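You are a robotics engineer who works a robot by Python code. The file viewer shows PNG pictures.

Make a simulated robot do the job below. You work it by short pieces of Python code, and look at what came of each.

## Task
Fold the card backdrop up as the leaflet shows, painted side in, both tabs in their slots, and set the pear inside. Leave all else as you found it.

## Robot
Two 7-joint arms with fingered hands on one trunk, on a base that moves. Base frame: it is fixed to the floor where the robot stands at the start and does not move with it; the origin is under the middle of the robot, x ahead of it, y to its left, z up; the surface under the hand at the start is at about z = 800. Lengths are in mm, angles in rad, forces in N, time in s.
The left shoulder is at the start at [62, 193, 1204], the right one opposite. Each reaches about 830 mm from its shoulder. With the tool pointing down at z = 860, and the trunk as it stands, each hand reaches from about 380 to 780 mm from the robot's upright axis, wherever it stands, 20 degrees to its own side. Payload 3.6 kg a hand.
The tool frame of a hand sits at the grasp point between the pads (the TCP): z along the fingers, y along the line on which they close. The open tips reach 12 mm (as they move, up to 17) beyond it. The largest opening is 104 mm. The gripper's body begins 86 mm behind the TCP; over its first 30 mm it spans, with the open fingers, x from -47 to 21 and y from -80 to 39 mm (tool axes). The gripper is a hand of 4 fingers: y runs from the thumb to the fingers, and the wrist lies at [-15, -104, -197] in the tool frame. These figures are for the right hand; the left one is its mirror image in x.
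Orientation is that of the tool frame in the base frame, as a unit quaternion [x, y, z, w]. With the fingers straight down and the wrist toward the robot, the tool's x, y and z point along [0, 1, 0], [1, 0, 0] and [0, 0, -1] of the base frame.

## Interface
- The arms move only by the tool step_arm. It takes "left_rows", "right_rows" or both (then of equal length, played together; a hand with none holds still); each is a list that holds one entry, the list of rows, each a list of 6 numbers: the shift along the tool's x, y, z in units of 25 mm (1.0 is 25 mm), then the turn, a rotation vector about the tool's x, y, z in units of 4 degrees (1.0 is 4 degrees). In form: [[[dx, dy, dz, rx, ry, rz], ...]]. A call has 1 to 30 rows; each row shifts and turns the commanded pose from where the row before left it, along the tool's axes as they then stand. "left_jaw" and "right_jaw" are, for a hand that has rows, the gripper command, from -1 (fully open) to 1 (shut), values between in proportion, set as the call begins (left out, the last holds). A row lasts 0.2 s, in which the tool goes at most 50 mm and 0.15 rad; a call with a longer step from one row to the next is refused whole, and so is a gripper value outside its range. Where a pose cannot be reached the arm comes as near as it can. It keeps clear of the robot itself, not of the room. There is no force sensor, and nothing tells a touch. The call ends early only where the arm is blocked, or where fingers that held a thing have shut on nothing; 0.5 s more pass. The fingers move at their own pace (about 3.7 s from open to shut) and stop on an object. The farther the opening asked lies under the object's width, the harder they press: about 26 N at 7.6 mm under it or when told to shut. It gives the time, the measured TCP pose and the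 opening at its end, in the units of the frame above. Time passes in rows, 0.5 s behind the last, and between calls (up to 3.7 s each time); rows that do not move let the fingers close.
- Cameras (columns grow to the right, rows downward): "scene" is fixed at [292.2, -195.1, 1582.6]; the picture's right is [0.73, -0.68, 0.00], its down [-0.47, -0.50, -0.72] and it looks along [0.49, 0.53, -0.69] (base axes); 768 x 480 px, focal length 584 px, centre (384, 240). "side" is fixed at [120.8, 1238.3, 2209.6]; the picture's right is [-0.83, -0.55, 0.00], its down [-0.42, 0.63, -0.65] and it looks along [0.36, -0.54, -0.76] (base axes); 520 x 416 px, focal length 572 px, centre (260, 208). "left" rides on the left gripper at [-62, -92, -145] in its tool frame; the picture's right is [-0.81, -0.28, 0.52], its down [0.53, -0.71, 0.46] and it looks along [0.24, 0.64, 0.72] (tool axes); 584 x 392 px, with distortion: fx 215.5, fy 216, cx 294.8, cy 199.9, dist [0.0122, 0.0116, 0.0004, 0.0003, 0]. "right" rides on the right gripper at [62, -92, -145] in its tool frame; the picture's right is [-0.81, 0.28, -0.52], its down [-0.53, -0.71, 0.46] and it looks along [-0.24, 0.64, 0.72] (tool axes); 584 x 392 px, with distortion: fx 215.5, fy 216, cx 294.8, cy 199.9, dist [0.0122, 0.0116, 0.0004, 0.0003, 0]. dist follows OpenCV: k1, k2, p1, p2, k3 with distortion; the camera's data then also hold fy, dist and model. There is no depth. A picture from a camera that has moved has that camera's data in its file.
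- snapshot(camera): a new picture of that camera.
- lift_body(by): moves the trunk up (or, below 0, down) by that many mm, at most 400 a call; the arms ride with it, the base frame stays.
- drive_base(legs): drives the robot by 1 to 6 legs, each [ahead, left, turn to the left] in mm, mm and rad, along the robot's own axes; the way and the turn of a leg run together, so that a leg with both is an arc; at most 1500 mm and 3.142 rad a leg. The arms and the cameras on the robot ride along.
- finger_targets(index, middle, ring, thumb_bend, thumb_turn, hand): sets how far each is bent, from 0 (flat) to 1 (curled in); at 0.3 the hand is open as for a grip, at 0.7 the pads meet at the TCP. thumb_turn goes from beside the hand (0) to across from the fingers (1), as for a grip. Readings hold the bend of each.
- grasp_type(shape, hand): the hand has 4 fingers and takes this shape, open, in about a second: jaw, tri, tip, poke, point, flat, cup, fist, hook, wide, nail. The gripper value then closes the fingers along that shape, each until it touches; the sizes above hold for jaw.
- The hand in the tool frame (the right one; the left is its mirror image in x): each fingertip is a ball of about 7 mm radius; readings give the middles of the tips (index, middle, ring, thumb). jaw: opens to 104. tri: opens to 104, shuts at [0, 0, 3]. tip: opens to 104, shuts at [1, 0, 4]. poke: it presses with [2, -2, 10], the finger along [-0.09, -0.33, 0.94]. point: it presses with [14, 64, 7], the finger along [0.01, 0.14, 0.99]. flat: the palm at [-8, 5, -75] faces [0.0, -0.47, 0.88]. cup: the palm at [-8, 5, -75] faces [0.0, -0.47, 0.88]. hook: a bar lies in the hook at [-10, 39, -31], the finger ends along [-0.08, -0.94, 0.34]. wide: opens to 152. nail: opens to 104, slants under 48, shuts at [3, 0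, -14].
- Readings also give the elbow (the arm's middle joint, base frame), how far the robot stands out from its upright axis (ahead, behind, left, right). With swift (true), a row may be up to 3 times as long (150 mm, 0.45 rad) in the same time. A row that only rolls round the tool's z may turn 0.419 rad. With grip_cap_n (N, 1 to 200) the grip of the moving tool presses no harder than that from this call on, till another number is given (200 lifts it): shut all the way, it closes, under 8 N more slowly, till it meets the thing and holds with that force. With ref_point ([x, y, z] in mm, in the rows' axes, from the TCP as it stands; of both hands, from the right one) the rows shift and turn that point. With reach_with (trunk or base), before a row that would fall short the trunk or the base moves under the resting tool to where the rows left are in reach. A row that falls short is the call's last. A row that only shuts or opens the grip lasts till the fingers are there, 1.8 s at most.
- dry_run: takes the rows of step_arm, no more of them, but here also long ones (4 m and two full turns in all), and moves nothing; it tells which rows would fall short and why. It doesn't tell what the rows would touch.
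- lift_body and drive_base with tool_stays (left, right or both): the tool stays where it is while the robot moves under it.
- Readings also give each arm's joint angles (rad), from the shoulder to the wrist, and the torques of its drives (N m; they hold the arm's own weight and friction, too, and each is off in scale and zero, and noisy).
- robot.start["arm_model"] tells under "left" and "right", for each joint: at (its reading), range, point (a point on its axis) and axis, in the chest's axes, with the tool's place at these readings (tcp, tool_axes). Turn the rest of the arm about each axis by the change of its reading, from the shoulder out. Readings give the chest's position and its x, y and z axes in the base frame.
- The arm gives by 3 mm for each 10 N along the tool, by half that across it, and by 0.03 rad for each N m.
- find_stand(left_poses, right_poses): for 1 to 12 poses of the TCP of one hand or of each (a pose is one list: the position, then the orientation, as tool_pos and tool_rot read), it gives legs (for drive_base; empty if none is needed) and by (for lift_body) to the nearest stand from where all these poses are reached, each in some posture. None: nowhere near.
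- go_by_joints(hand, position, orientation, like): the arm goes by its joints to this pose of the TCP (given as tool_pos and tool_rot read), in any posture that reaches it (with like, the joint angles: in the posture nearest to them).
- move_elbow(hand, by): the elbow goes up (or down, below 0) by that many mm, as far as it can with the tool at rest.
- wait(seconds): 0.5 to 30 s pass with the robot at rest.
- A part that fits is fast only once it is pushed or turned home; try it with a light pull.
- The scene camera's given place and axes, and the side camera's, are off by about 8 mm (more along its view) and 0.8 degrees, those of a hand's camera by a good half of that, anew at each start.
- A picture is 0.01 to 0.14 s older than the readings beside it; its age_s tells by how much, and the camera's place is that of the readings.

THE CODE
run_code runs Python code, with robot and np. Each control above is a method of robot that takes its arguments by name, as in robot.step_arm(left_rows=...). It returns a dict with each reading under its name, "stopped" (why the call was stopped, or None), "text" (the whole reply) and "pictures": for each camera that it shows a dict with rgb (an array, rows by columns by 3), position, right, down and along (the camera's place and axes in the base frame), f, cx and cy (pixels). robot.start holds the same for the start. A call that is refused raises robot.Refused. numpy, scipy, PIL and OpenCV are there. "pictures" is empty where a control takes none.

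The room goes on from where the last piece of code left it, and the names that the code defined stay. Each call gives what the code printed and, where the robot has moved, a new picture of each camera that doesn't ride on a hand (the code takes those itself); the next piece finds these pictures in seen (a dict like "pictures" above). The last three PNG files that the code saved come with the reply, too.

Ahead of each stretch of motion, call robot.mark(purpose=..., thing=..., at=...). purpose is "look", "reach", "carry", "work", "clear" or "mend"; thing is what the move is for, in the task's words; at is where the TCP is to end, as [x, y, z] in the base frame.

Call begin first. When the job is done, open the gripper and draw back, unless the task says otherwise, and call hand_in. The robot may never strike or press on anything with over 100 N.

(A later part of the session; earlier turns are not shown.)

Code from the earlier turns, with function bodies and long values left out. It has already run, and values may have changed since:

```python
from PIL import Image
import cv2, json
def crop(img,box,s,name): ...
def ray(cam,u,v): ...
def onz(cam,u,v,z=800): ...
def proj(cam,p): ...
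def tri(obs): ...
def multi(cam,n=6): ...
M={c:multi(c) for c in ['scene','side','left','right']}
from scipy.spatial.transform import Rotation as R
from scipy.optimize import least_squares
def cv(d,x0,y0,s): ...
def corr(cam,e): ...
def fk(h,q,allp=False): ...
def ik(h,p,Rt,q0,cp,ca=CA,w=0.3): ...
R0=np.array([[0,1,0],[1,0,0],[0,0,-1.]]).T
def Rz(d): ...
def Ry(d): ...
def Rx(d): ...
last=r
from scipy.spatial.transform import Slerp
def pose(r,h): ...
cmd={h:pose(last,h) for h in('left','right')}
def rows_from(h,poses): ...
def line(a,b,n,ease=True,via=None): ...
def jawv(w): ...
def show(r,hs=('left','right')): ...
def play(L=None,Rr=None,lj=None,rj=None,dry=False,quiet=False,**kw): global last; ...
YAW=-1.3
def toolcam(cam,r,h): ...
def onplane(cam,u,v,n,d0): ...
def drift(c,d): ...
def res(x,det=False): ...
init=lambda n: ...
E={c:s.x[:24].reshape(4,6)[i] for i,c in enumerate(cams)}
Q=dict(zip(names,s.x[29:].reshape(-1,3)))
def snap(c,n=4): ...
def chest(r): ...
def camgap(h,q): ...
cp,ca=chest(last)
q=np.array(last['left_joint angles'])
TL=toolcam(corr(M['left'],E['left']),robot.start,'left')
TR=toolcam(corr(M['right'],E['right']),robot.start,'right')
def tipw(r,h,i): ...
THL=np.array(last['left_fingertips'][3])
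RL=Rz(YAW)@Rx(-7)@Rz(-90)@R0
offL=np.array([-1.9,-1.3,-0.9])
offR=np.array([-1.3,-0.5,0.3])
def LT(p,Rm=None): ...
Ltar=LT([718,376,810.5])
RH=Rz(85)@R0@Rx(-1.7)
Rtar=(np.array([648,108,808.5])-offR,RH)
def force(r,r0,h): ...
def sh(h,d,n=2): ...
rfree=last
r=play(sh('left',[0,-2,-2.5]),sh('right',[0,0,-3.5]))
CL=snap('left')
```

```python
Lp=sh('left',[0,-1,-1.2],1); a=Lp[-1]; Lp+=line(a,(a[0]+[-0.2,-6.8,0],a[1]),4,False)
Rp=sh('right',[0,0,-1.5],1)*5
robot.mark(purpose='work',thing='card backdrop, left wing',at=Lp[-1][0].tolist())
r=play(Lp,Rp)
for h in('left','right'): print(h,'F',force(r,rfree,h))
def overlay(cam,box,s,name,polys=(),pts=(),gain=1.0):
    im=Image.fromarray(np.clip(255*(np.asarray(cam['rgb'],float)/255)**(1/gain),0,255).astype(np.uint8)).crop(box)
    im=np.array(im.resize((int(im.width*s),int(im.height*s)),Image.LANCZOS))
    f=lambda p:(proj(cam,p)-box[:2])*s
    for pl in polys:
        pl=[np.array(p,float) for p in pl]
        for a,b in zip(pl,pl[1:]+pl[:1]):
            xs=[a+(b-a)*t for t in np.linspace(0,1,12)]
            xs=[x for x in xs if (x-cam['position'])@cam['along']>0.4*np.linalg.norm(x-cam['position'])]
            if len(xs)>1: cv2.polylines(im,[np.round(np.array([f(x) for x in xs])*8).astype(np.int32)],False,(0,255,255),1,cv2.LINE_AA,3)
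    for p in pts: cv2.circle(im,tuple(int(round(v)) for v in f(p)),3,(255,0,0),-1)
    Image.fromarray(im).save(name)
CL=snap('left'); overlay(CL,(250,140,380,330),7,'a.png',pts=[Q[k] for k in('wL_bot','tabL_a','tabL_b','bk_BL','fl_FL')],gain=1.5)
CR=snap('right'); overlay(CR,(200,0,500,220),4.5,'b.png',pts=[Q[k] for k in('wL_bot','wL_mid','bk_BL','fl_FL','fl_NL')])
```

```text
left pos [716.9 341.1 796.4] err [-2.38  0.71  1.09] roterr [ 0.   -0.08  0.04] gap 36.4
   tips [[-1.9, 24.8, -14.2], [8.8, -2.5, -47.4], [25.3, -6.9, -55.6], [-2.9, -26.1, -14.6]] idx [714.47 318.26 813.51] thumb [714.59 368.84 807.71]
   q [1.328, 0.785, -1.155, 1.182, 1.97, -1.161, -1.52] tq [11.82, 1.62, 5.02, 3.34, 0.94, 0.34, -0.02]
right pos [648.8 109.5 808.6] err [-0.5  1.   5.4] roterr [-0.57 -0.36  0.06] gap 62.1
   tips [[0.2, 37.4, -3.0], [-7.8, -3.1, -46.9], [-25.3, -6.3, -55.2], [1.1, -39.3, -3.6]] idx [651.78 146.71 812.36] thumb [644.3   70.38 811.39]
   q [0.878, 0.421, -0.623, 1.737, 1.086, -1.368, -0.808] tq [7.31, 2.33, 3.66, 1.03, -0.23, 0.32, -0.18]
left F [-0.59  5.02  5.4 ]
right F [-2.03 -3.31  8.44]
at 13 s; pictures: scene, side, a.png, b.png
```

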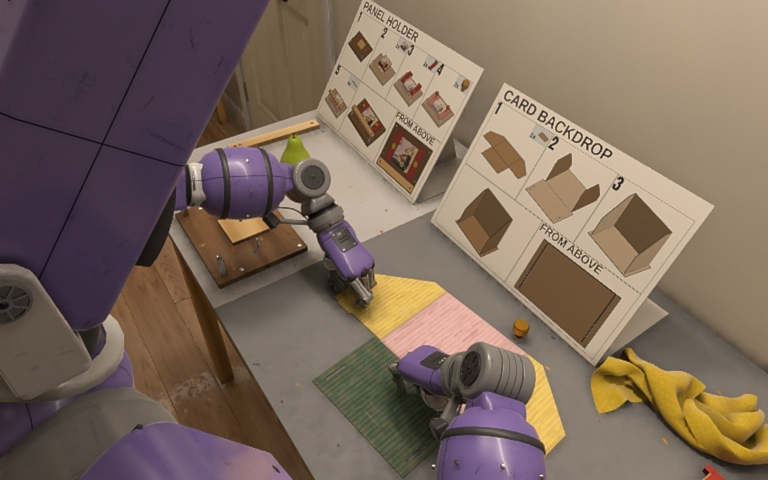

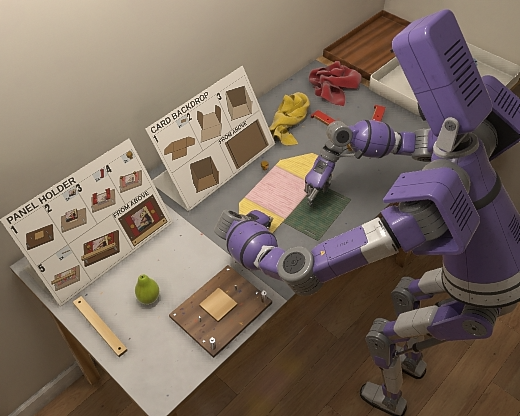

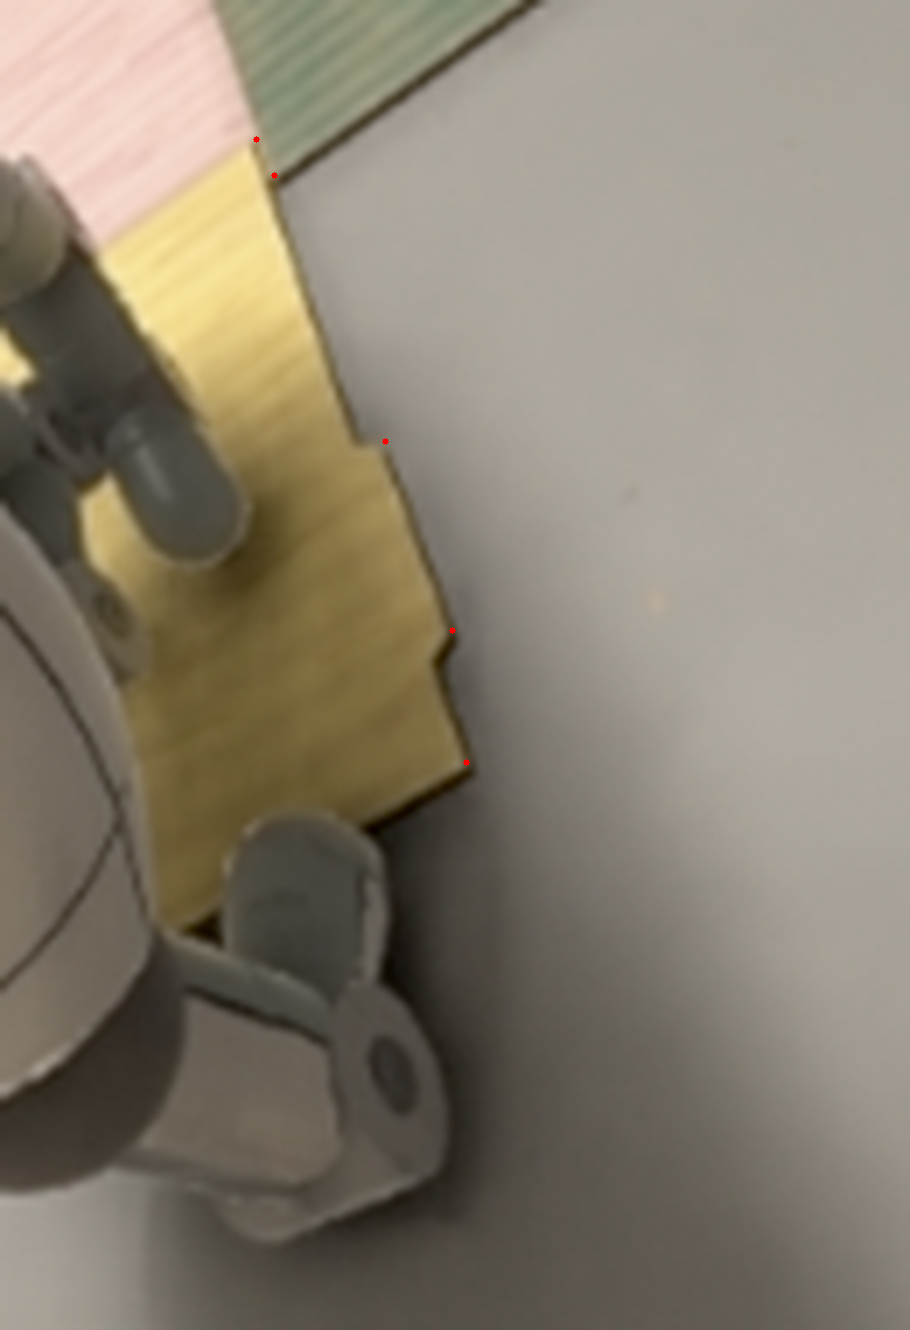

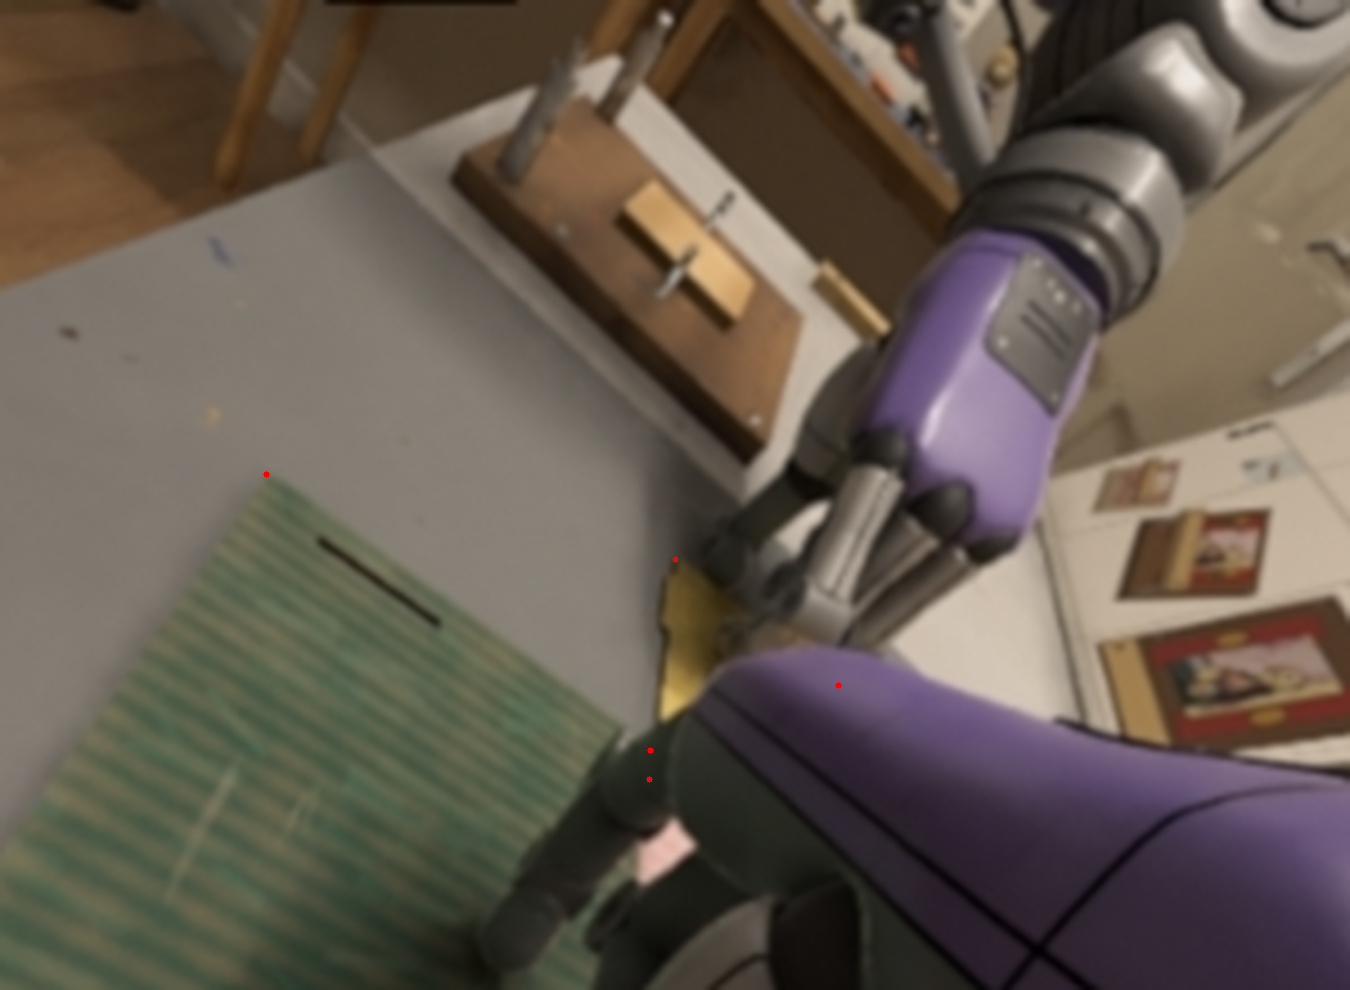

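```python
L0=(cmd['left'][0]+[0,0,1.0],cmd['left'][1])
uY=Rz(YAW)@np.array([0,1.,0]); uX=Rz(YAW)@np.array([1.,0,0]); uZ=np.array([0,0,1.])
def arcL(th,dr):
    t=np.radians(th); rho=124.2-dr
    return (L0[0]+uY*(rho*np.cos(t)-124.2)+uZ*rho*np.sin(t),L0[1])
Lp=[arcL(*a) for a in[(-0.3,1.0),(2,1.4),(5,1.6),(9,1.8),(13,2.0),(17,2.2)]]
robot.mark(purpose='work',thing='card backdrop, left wing',at=Lp[-1][0].tolist())
r=play(Lp)
for h in('left','right'): print(h,'F',force(r,rfree,h))
CL=snap('left'); overlay(CL,(250,140,400,330),7,'a.png',pts=[Q[k] for k in('wL_bot','tabL_a','tabL_b','bk_BL','fl_FL')],gain=1.5)
CR=snap('right'); overlay(CR,(200,0,500,220),4.5,'b.png',pts=[Q[k] for k in('wL_bot','wL_mid','bk_BL','fl_FL','fl_NL')])
```

```text
left pos [717.6 335.8 831.7] err [-1.51  2.94 -0.28] roterr [ 0.   -0.19  0.05] gap 36.7
   tips [[-1.9, 24.8, -14.2], [8.8, -2.5, -47.4], [25.3, -6.9, -55.6], [-0.8, -27.5, -14.3]] idx [715.14 312.96 848.81] thumb [717.4  364.85 842.54]
   q [1.365, 0.829, -1.138, 1.29, 1.955, -1.18, -1.419] tq [13.13, 1.3, 6.32, 4.47, 1.9, -0.01, 0.08]
right pos [648.8 109.  808.3] err [-0.5  0.5  5.1] roterr [-0.56 -0.24 -0.05] gap 62.1
   tips [[0.2, 37.4, -3.0], [-7.8, -3.1, -46.9], [-25.3, -6.3, -55.2], [-0.5, -38.7, -4.6]] idx [651.87 146.21 812.06] thumb [645.87  70.32 812.12]
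   q [0.878, 0.422, -0.623, 1.737, 1.084, -1.368, -0.806] tq [7.99, 2.25, 3.2, 1.24, -0.12, 0.48, -0.1]
left F [ 1.55  5.96 -0.15]
right F [-2.2  -4.05  8.17]
at 15 s; pictures: scene, side, a.png, b.png
```

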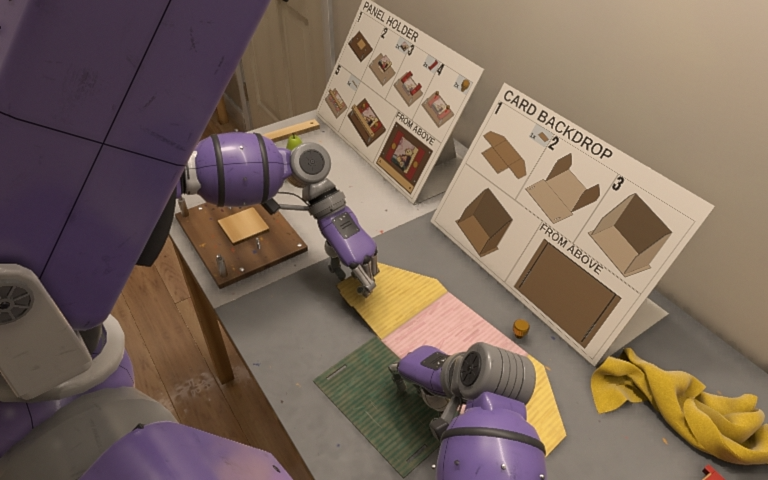

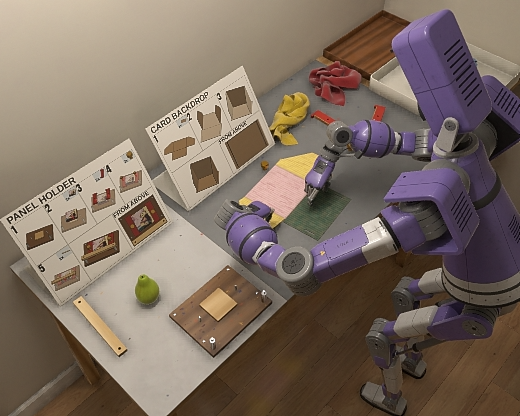

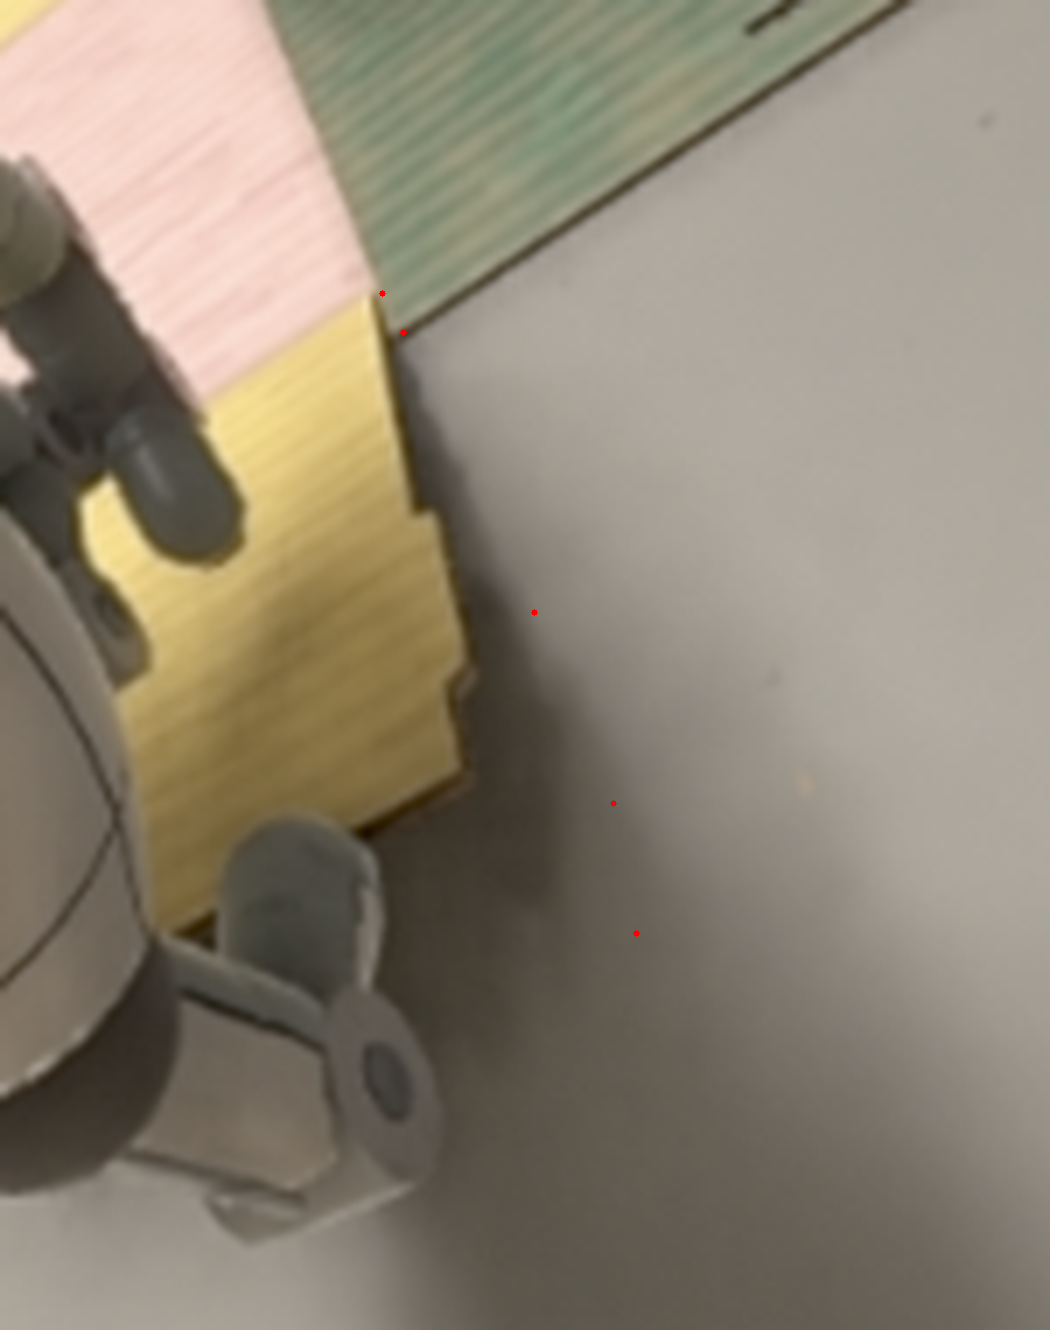

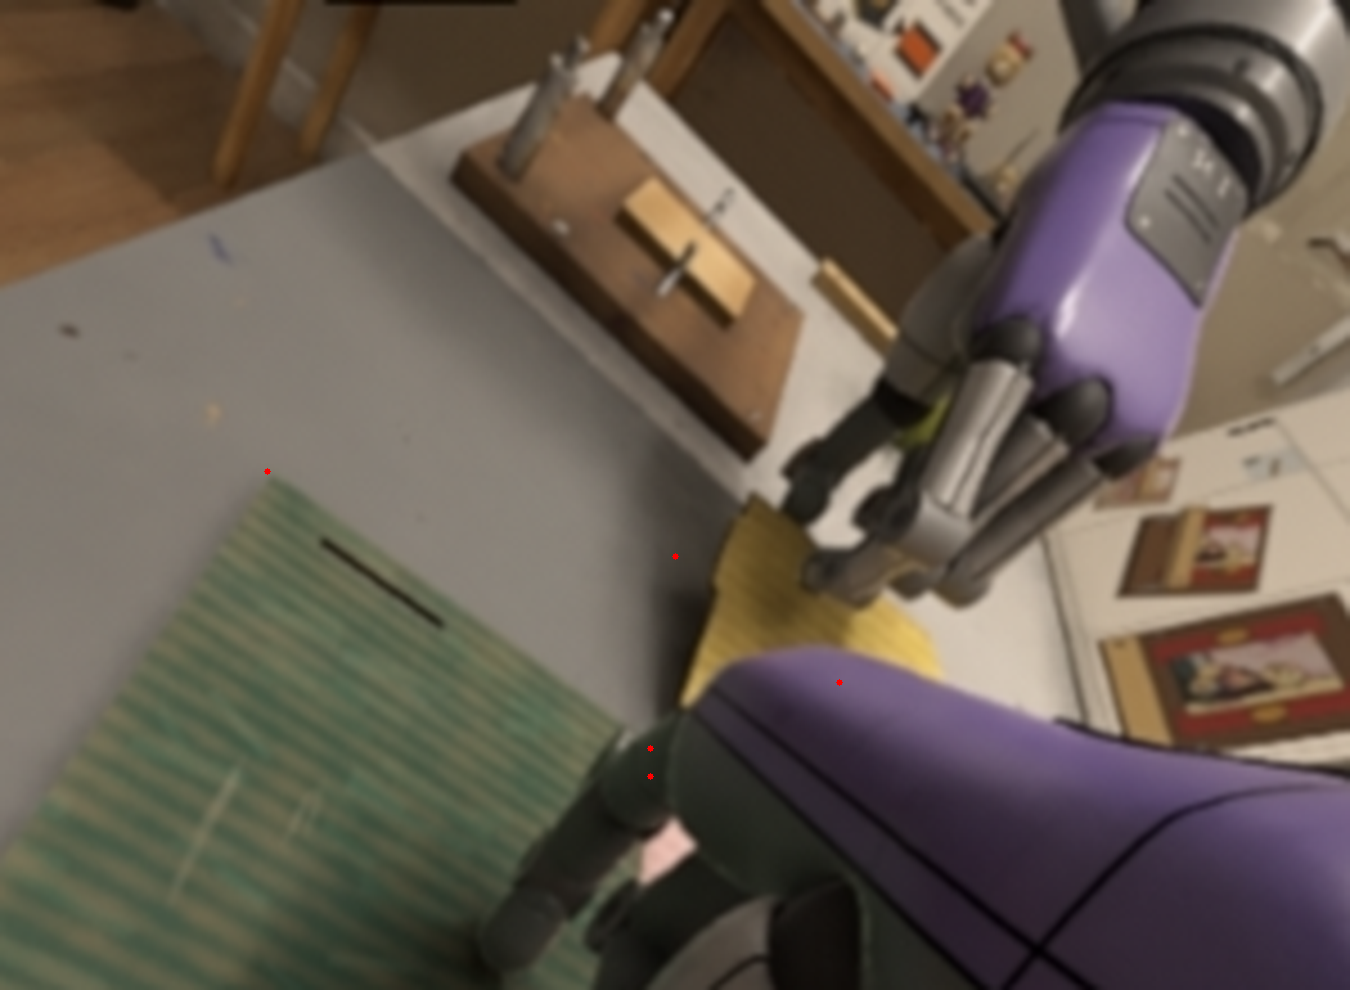

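```python
ths=[21,27,34,41,48,55,62,69,76,83,90,96,102,108,113,117,120]
Lp=[arcL(t,np.interp(t,[17,60,80,90,100,110,120],[2.1,2.2,3,4,6,9,11])) for t in ths]
robot.mark(purpose='work',thing='card backdrop, left wing',at=Lp[-1][0].tolist())
r=play(Lp)
for h in('left','right'): print(h,'F',force(r,rfree,h))
CL=snap('left'); overlay(CL,(200,60,500,330),4.5,'a.png',pts=[Q[k] for k in('fl_NL','bk_BL','fl_FL')],gain=1.5)
CR=snap('right'); overlay(CR,(100,0,584,392),2.7,'b.png',pts=[Q[k] for k in('bk_BR','fl_FR','fl_NR','fl_NL')])
```

```text
left pos [713.2 159.4 895.7] err [-1.98 -0.24  1.35] roterr [-0.11 -0.2  -0.07] gap 38.9
   tips [[-1.9, 24.8, -14.2], [8.8, -2.5, -47.4], [25.3, -6.9, -55.6], [-1.8, -27.3, -14.5]] idx [710.7  136.6  912.85] thumb [712.05 188.32 906.7 ]
   q [1.527, 0.592, -1.243, 1.51, 1.749, -1.047, -0.897] tq [14.61, 0.18, 7.56, 2.76, 0.66, 0.68, -0.09]
right pos [649.4 108.9 808.6] err [0.1 0.4 5.4] roterr [-0.57 -0.48  0.06] gap 62.1
   tips [[0.2, 37.4, -3.0], [-7.8, -3.1, -46.9], [-25.3, -6.3, -55.2], [-0.5, -38.7, -4.6]] idx [652.38 146.11 812.36] thumb [646.53  70.22 812.41]
   q [0.88, 0.422, -0.621, 1.738, 1.086, -1.37, -0.806] tq [7.59, 1.26, 3.2, 1.86, 0.18, 0.43, -0.1]
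left F [-2.31  4.97  1.09]
right F [-1.15 -4.85  7.25]
at 18 s; pictures: scene, side, a.png, b.png
```

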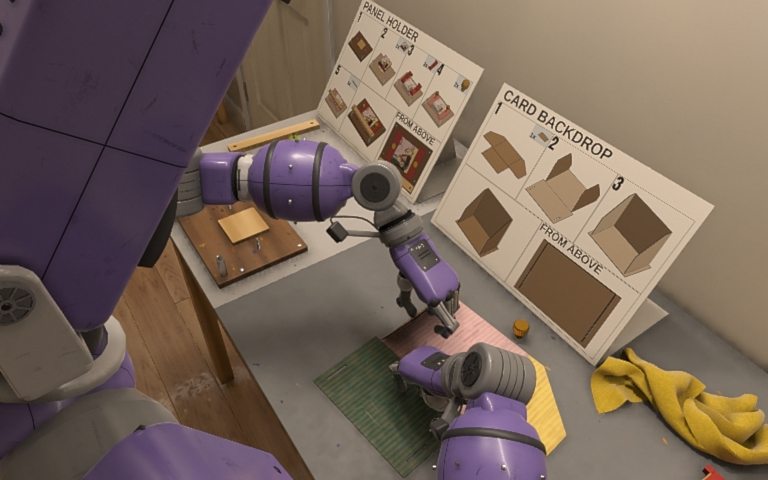

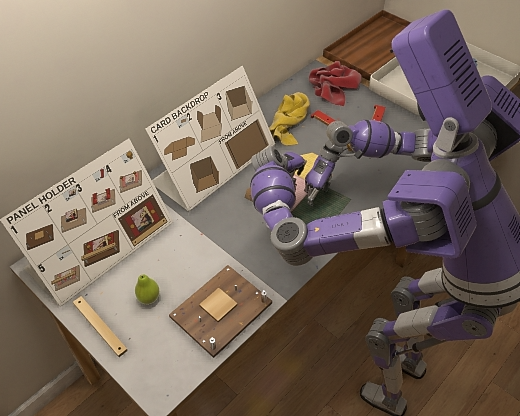

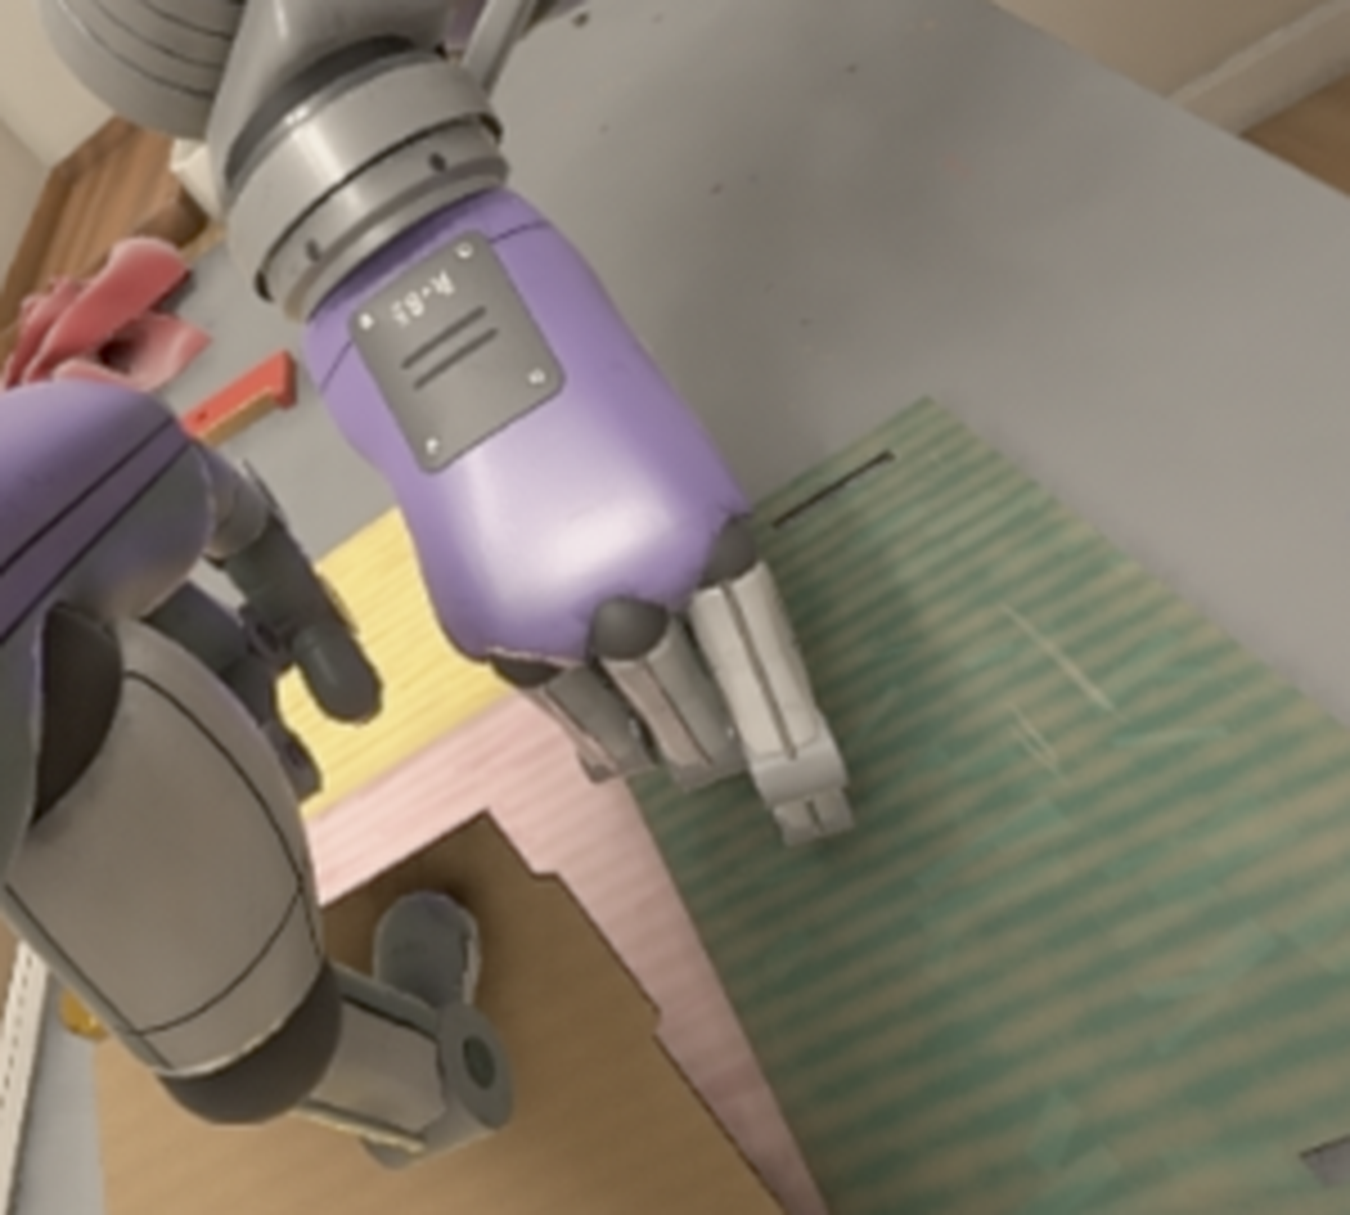

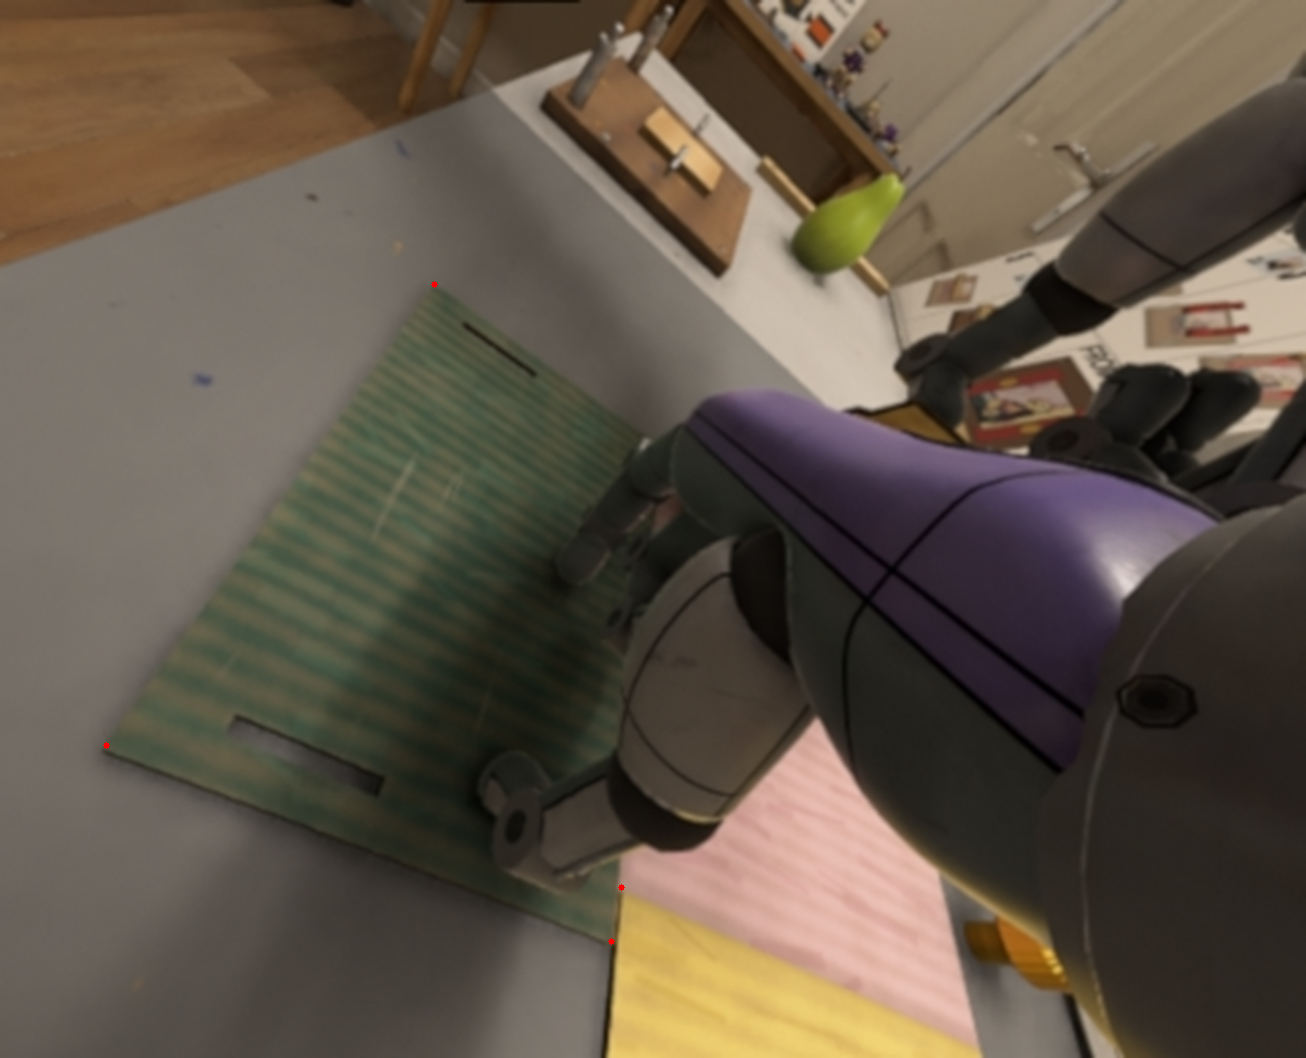

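```python
HW,BH,FD,FW,WL,WF,WT=90.3,157,131.3,102.8,124.3,85,31
ZT=803.2
def card(x,y,yaw,be,aL,aR,z=ZT):
    T=lambda p:np.array([x,y,z])+Rz(yaw)@np.array(p,float)
    B=lambda p:T(Ry(-be)@np.array(p,float))
    def W(s,al,a,b):
        al=np.radians(al); return B([a,s*(HW+b*np.cos(al)),b*np.sin(al)])
    d={'fl_NL':T([-FD,FW,0]),'fl_NR':T([-FD,-FW,0]),'fl_FR':T([0,-FW,0]),'fl_FL':T([0,FW,0]),
       'bk_BL':B([0,HW,0]),'bk_BR':B([0,-HW,0]),'bk_TR':B([BH,-HW,0]),'bk_TL':B([BH,HW,0])}
    polys=[[d[k] for k in('fl_NL','fl_NR','fl_FR','fl_FL')],[d[k] for k in('bk_BL','bk_BR','bk_TR','bk_TL')]]
    for s,al,n in((1,aL,'L'),(-1,aR,'R')):
        out=[(0,0),(BH,0),(BH,WT),(WF,WL),(0,WL),(0,108.3),(-3,108.3),(-3,77),(0,77)]
        pl=[W(s,al,*o) for o in out]; polys.append(pl)
        d['w%s_top'%n],d['w%s_mid'%n],d['w%s_bot'%n],d['tab%s_o'%n],d['tab%s_i'%n]=pl[2],pl[3],pl[4],pl[6],pl[7]
        sl=[T([-a,s*b,0]) for a,b in((73,87),(112.5,87),(112.5,93),(73,93))]; polys.append(sl)
    return d,polys
def fitcard(obs,p0,free):
    p0=np.array(p0,float)
    def f(x):
        p=p0.copy(); p[free]=x; d,_=card(*p)
        return np.concatenate([proj(c,d[k])-uv for c,ob in obs for k,uv in ob.items()])
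    s=least_squares(f,p0[free],loss='soft_l1'); p0[free]=s.x; print('fit',p0,'rms',np.sqrt(np.mean(s.fun**2)).round(2)); return p0
cp0=fitcard([(CL,cv({'wL_bot':(487,810),'tabL_o':(556,872),'tabL_i':(661,1016),'fl_NR':(931,397)},200,60,4.5)),(CR,cv({'fl_NL':(436,288),'fl_NR':(104,748),'bk_BR':(621,893),'fl_FR':(611,944)},100,0,2.7))],[691,148.6,-1.3,0,120,0],[0,1,2,4])
d,pl=card(*cp0)
for uv in[(237,714),(228,733),(385,776),(379,797)]: print('slot',Rz(-cp0[2])@(onz(CR,100+uv[0]/2.7,uv[1]/2.7,ZT)-[cp0[0],cp0[1],ZT]))
Lp=[arcL(t,11) for t in(116,109,101,93,87,84)]
robot.mark(purpose='clear',thing='card backdrop, left wing',at=Lp[-1][0].tolist())
r=play(Lp)
CL=snap('left'); overlay(CL,(200,60,500,330),4.5,'a.png',gain=1.5)
S=snap('scene'); overlay(S,(300,200,590,480),4.5,'b.png')
```

```text
fit [691.31 147.45  -1.56   0.   119.11   0.  ] rms 0.64
slot [-112.51  -87.6     0.  ]
slot [-112.1   -91.95    0.  ]
slot [-74.91 -87.3    0.  ]
slot [-74.45 -92.17   0.  ]
left pos [715.3 226.8 910.7] err [-1.44 -1.25  1.81] roterr [-0.23 -0.2  -0.07] gap 36.3
   tips [[-1.9, 24.8, -14.2], [8.8, -2.5, -47.4], [25.3, -6.9, -55.6], [-2.2, -26.9, -14.8]] idx [712.8  204.03 927.9 ] thumb [713.74 255.39 921.99]
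   q [1.524, 0.738, -1.197, 1.532, 1.852, -1.121, -1.016] tq [15.17, 1.54, 7.51, 2.36, 0.61, 0.42, 0.01]
right pos [649.4 109.1 809. ] err [0.1 0.6 5.8] roterr [-0.57 -0.48  0.06] gap 62.1
   tips [[0.2, 37.4, -3.0], [-7.8, -3.1, -46.9], [-25.3, -6.3, -55.2], [-0.2, -38.5, -3.9]] idx [652.38 146.31 812.76] thumb [646.25  70.66 812.12]
   q [0.88, 0.422, -0.623, 1.738, 1.084, -1.37, -0.806] tq [7.93, 1.89, 3.14, 1.66, -0.06, 0.28, -0.02]
at 20 s; pictures: scene, side, a.png, b.png
```

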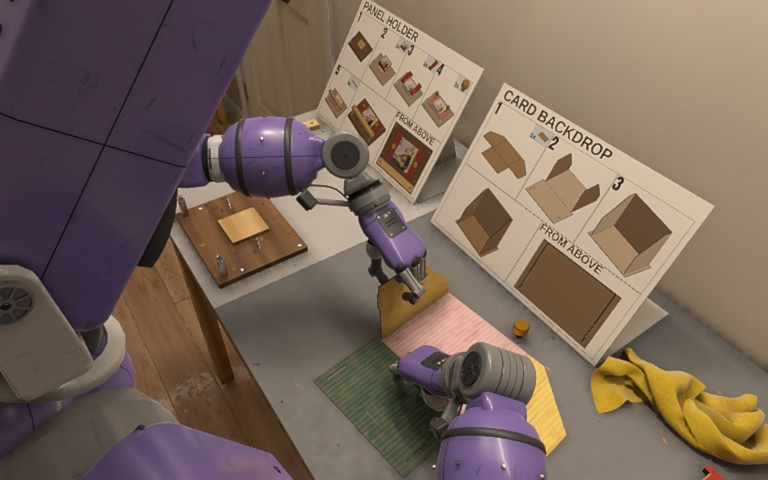

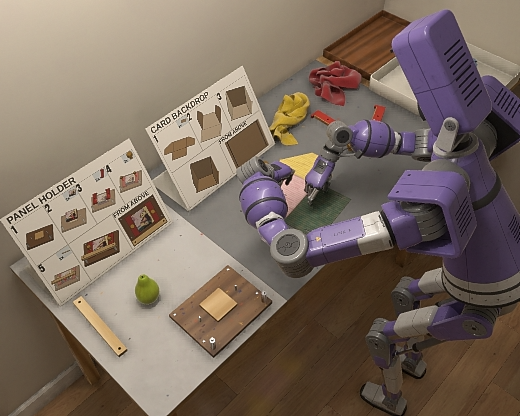

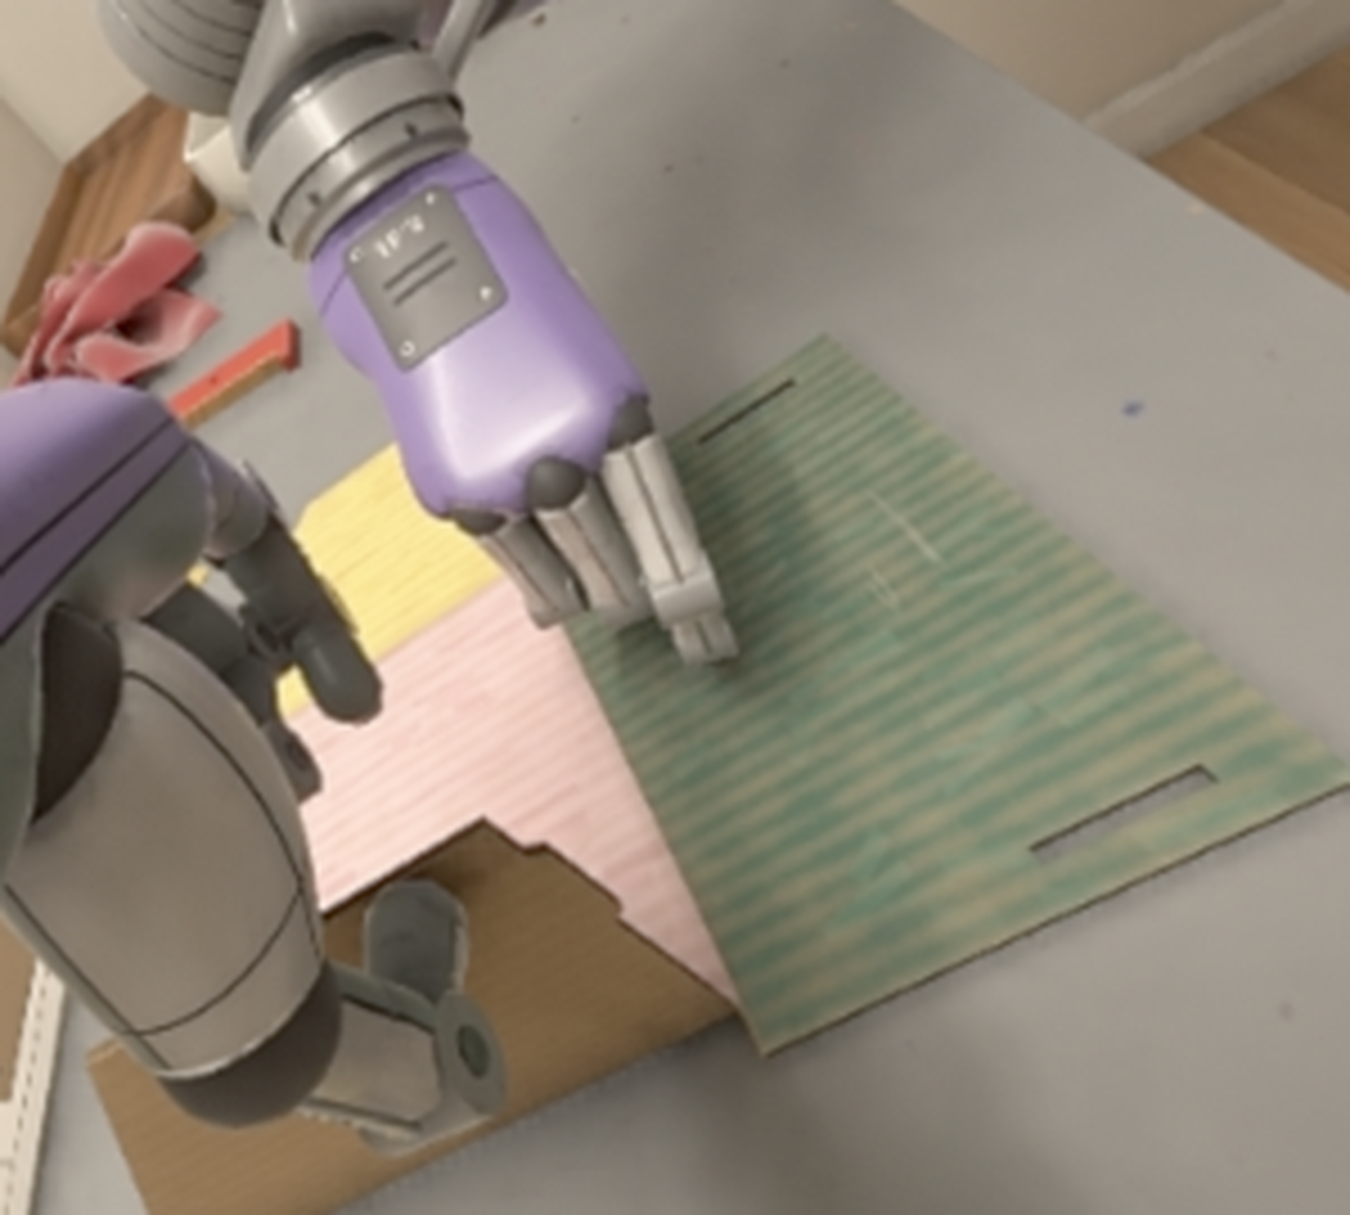

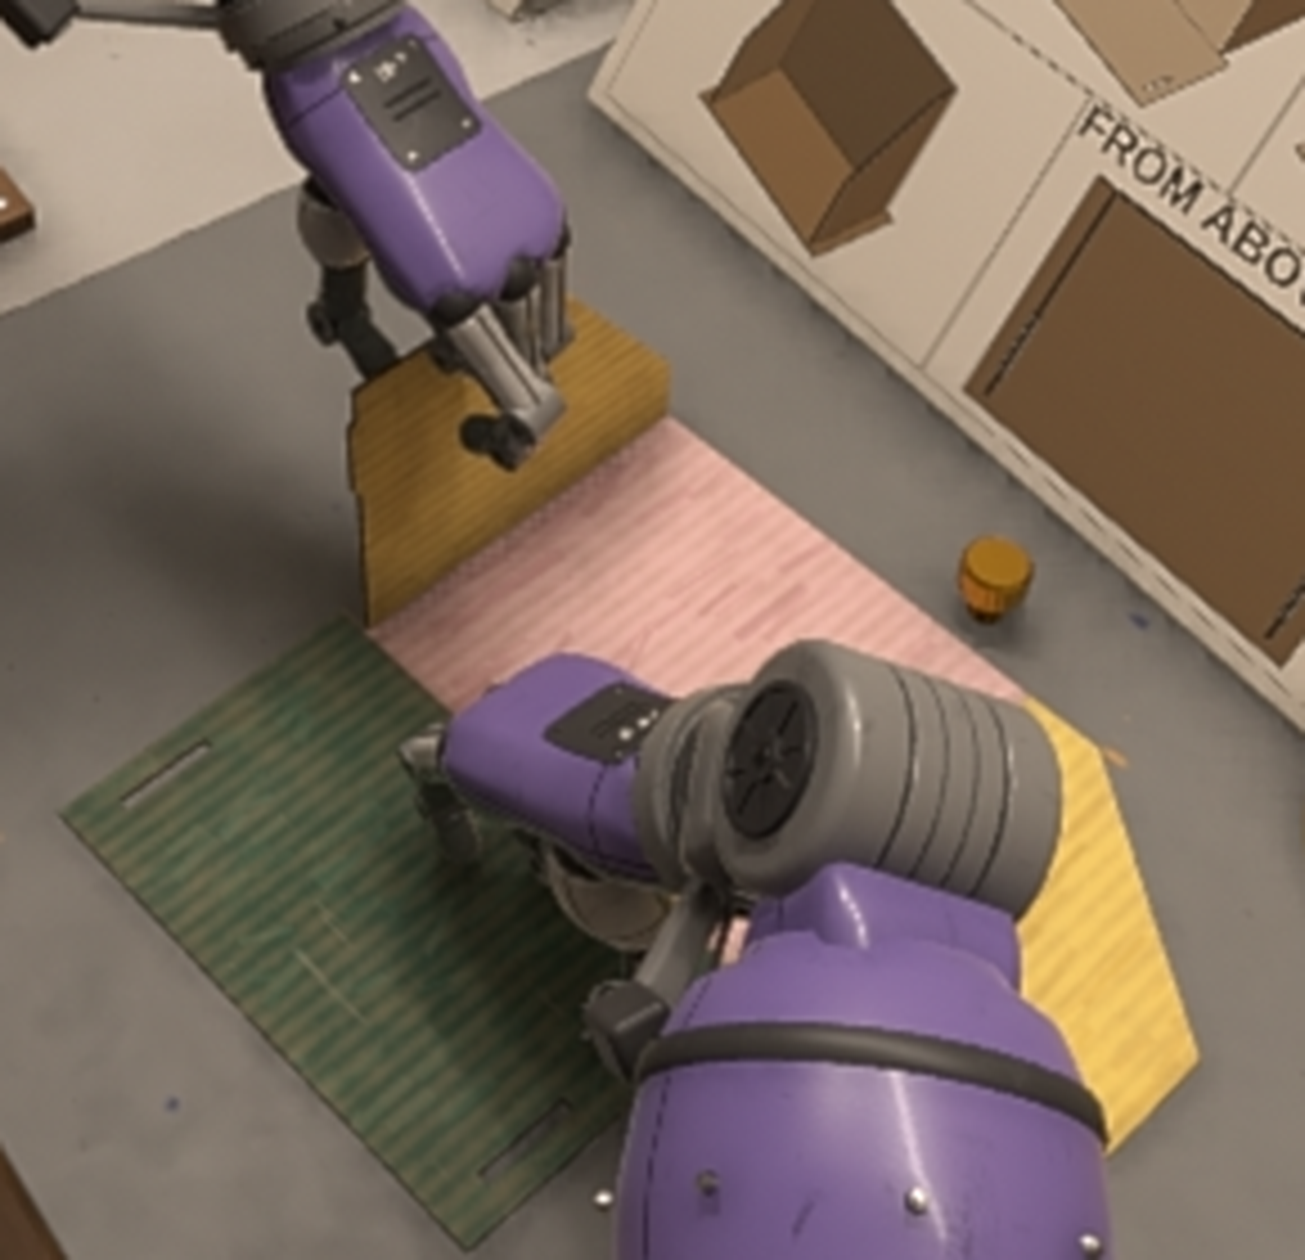

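```python
cp0=fitcard([(CL,cv({'wL_bot':(484,818),'tabL_o':(546,843),'tabL_i':(621,905),'fl_NR':(825,335),'fl_FL':(764,1050),'wL_top':(87,1057)},200,60,4.5)),(S,cv({'fl_NL':(60,817),'fl_NR':(468,1248),'bk_BL':(368,632),'bk_TL':(668,415),'wR_mid':(1199,1058),'wL_bot':(356,391),'wL_top':(669,363),'wR_top':(1098,747)},300,200,4.5))],cp0,[0,1,2,4])
for uv in[(1029,850),(1039,866),(1202,764),(1217,780)]: print('slot',Rz(-cp0[2])@(onz(CL,200+uv[0]/4.5,60+uv[1]/4.5,ZT)-[cp0[0],cp0[1],ZT]))
d,pl=card(*cp0); print(d['wR_bot'],d['wR_mid'],onz(S,300+1199/4.5,200+1058/4.5,ZT+.5))
YAW=cp0[2]; uY=Rz(YAW)@np.array([0,1.,0]); uX=Rz(YAW)@np.array([1.,0,0])
from scipy.interpolate import PchipInterpolator
def spline(keys,ns):
    # keys: poses, ns: rows between them; smooth through the keys
    t=np.r_[0,np.cumsum(ns)]; Pp=np.array([k[0] for k in keys],float)
    f=PchipInterpolator(np.r_[-1,t,t[-1]+1],np.vstack([Pp[0],Pp,Pp[-1]])); sl=Slerp(t,R.from_matrix([k[1] for k in keys]))
    return [(f(i),sl(i).as_matrix()) for i in range(1,t[-1]+1)]
LH=Rz(-85)@R0@Rx(-1.2)
RR=Rz(YAW)@Rx(7)@Rz(90)@R0; THR=np.array([1.0,-26.0,-15.2])
eR=d['wR_bot']+uX*22; print('edge',eR)
Rtar=(np.r_[(eR-uY*14)[:2],812.5]-RR@THR,RR)
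Lk=[cmd['left'],(cmd['left'][0]+[-8,18,9],cmd['left'][1]),(np.array([655,240,915.]),LH),(np.array([646,190,850.]),LH),(np.array([647,186,810.]),LH)]
Rk=[cmd['right'],(cmd['right'][0]+[0,0,1],RH),(np.array([655,95,835.]),RH),(Rtar[0]+[-3,10,28],RR),Rtar]
Lp=spline(Lk,[3,3,4,3]); Rp=spline(Rk,[3,2,5,3])
print(Rtar[0])
cp,ca=chest(last); q,e=ik('right',*Rtar,np.array(last['right_joint angles']),cp,ca); print(q,e,camgap('right',q))
play(Lp,Rp,dry=True)
```

```text
fit [692.76 147.61  -1.45   0.    85.6    0.  ] rms 8.36
slot [-75.35  89.62   0.  ]
slot [-74.84  93.65   0.  ]
slot [-113.73   89.18    0.  ]
slot [-113.43   93.46    0.  ]
[687.34 -66.92 803.2 ] [772.31 -69.07 803.2 ] [773.79 -68.16 803.7 ]
edge [709.33 -67.48 803.2 ]
[710.68 -53.85 800.58]
[ 0.97  0.56 -0.39  1.28  1.42 -1.5  -1.39] 0.0008283877376994765 (55, -76)
every row is in reach
left fingertips at the last pose, as now bent (base frame): [[646.0, 160.0, 824.0], [655.0, 190.0, 857.0], [670.0, 195.0, 865.0], [642.0, 211.0, 824.0]]
right fingertips at the last pose, as now bent (base frame): [[712.0, -16.0, 809.0], [719.0, -63.0, 847.0], [736.0, -68.0, 855.0], [710.0, -93.0, 800.0]]
at 20 s; pictures: scene, side
```

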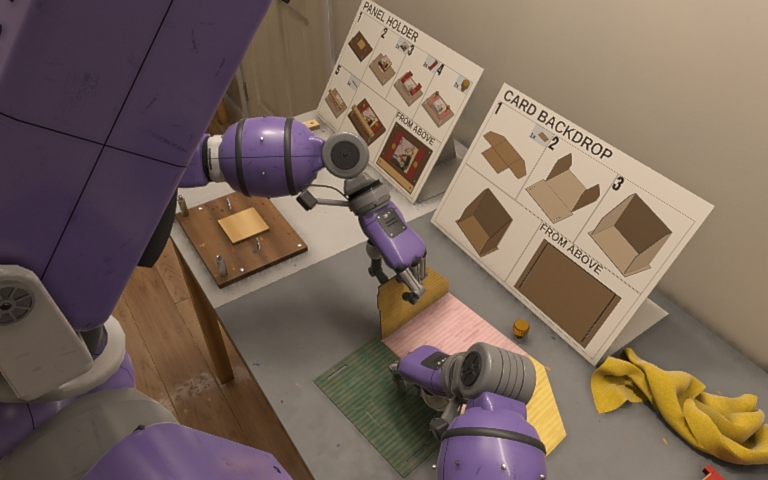

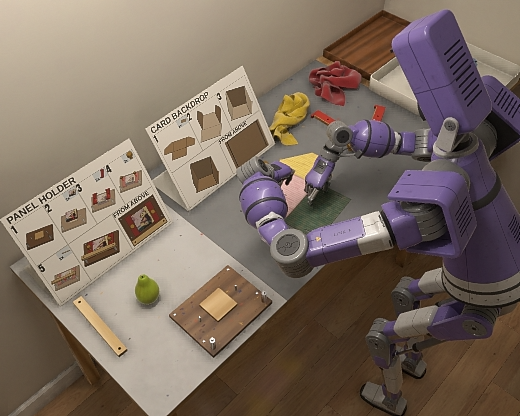

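```python
cp0=fitcard([(CL,cv({'wL_bot':(484,818),'tabL_o':(546,843),'tabL_i':(621,905),'fl_NR':(825,335),'fl_FL':(764,1050),'wL_mid':(87,1057)},200,60,4.5)),(S,cv({'fl_NL':(60,817),'fl_NR':(468,1248),'bk_BL':(368,632),'bk_TL':(668,415),'wR_mid':(1199,1058),'wL_bot':(356,391),'wL_top':(669,363),'wR_top':(1098,747)},300,200,4.5))],cp0,[0,1,2,4])
d,pl=card(*cp0); eR=d['wR_bot']+uX*25
Rtar=(np.r_[(eR-uY*15)[:2],818]-RR@THR,RR)
Lk=[cmd['left'],(cmd['left'][0]+[-8,20,6],cmd['left'][1]),(np.array([655,245,918.]),LH)]
robot.mark(purpose='clear',thing='card backdrop, left wing',at=Lk[-1][0].tolist())
r=play(spline(Lk,[3,3]),quiet=True)
Lk=[cmd['left'],(np.array([632,205,880.]),LH),(np.array([634,186,816.]),LH)]
Rk=[cmd['right'],(np.array([655,95,835.]),RH),(Rtar[0]+[-3,10,24],RR),Rtar]
robot.mark(purpose='reach',thing='card backdrop, right wing',at=Rtar[0].tolist())
r=play(spline(Lk,[5,5]),spline(Rk,[2,5,3]),lj=jawv(62),rj=jawv(36))
print(camgap('right',np.array(r['right_joint angles'])),r['right_elbow'])
CL=snap('left'); CR=snap('right'); S=snap('scene')
overlay(CL,(0,0,584,392),2.2,'a.png',gain=1.2); overlay(CR,(0,0,584,392),2.2,'b.png',gain=1.2,polys=pl); overlay(S,(300,200,590,480),4.5,'c.png',polys=pl)
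```

```text
fit [693.03 147.91  -1.28   0.    85.6    0.  ] rms 0.75
left pos [633.4 185.5 817. ] err [-0.6 -0.5  1. ] roterr [-0.29  0.04 -0.19] gap 62.1
   tips [[-0.6, 37.8, -3.4], [8.8, -2.5, -47.4], [25.3, -6.9, -55.6], [-0.5, -38.4, -4.1]] idx [635.97 147.88 821.38] thumb [629.67 223.82 820.1 ]
   q [1.358, 0.756, -1.356, 1.819, 1.419, -0.862, -0.595] tq [12.05, 2.62, 6.95, 3.67, 0.27, 0.63, 0.0]
right pos [715.4 -54.5 805.3] err [ 0.84  0.14 -0.78] roterr [ 0.11 -0.02 -0.05] gap 35.8
   tips [[3.1, 24.9, -14.0], [-8.8, -2.9, -47.8], [-25.3, -6.3, -55.2], [0.3, -26.0, -14.8]] idx [712.89 -31.45 822.27] thumb [714.38 -82.11 816.77]
   q [1.0, 0.579, -0.426, 1.262, 1.456, -1.489, -1.388] tq [12.37, 6.14, 5.05, 2.99, 0.65, 0.02, 0.06]
(56, -75) [439.3, -211.8, 992.3]
at 25 s; pictures: scene, side, a.png, b.png, c.png
```

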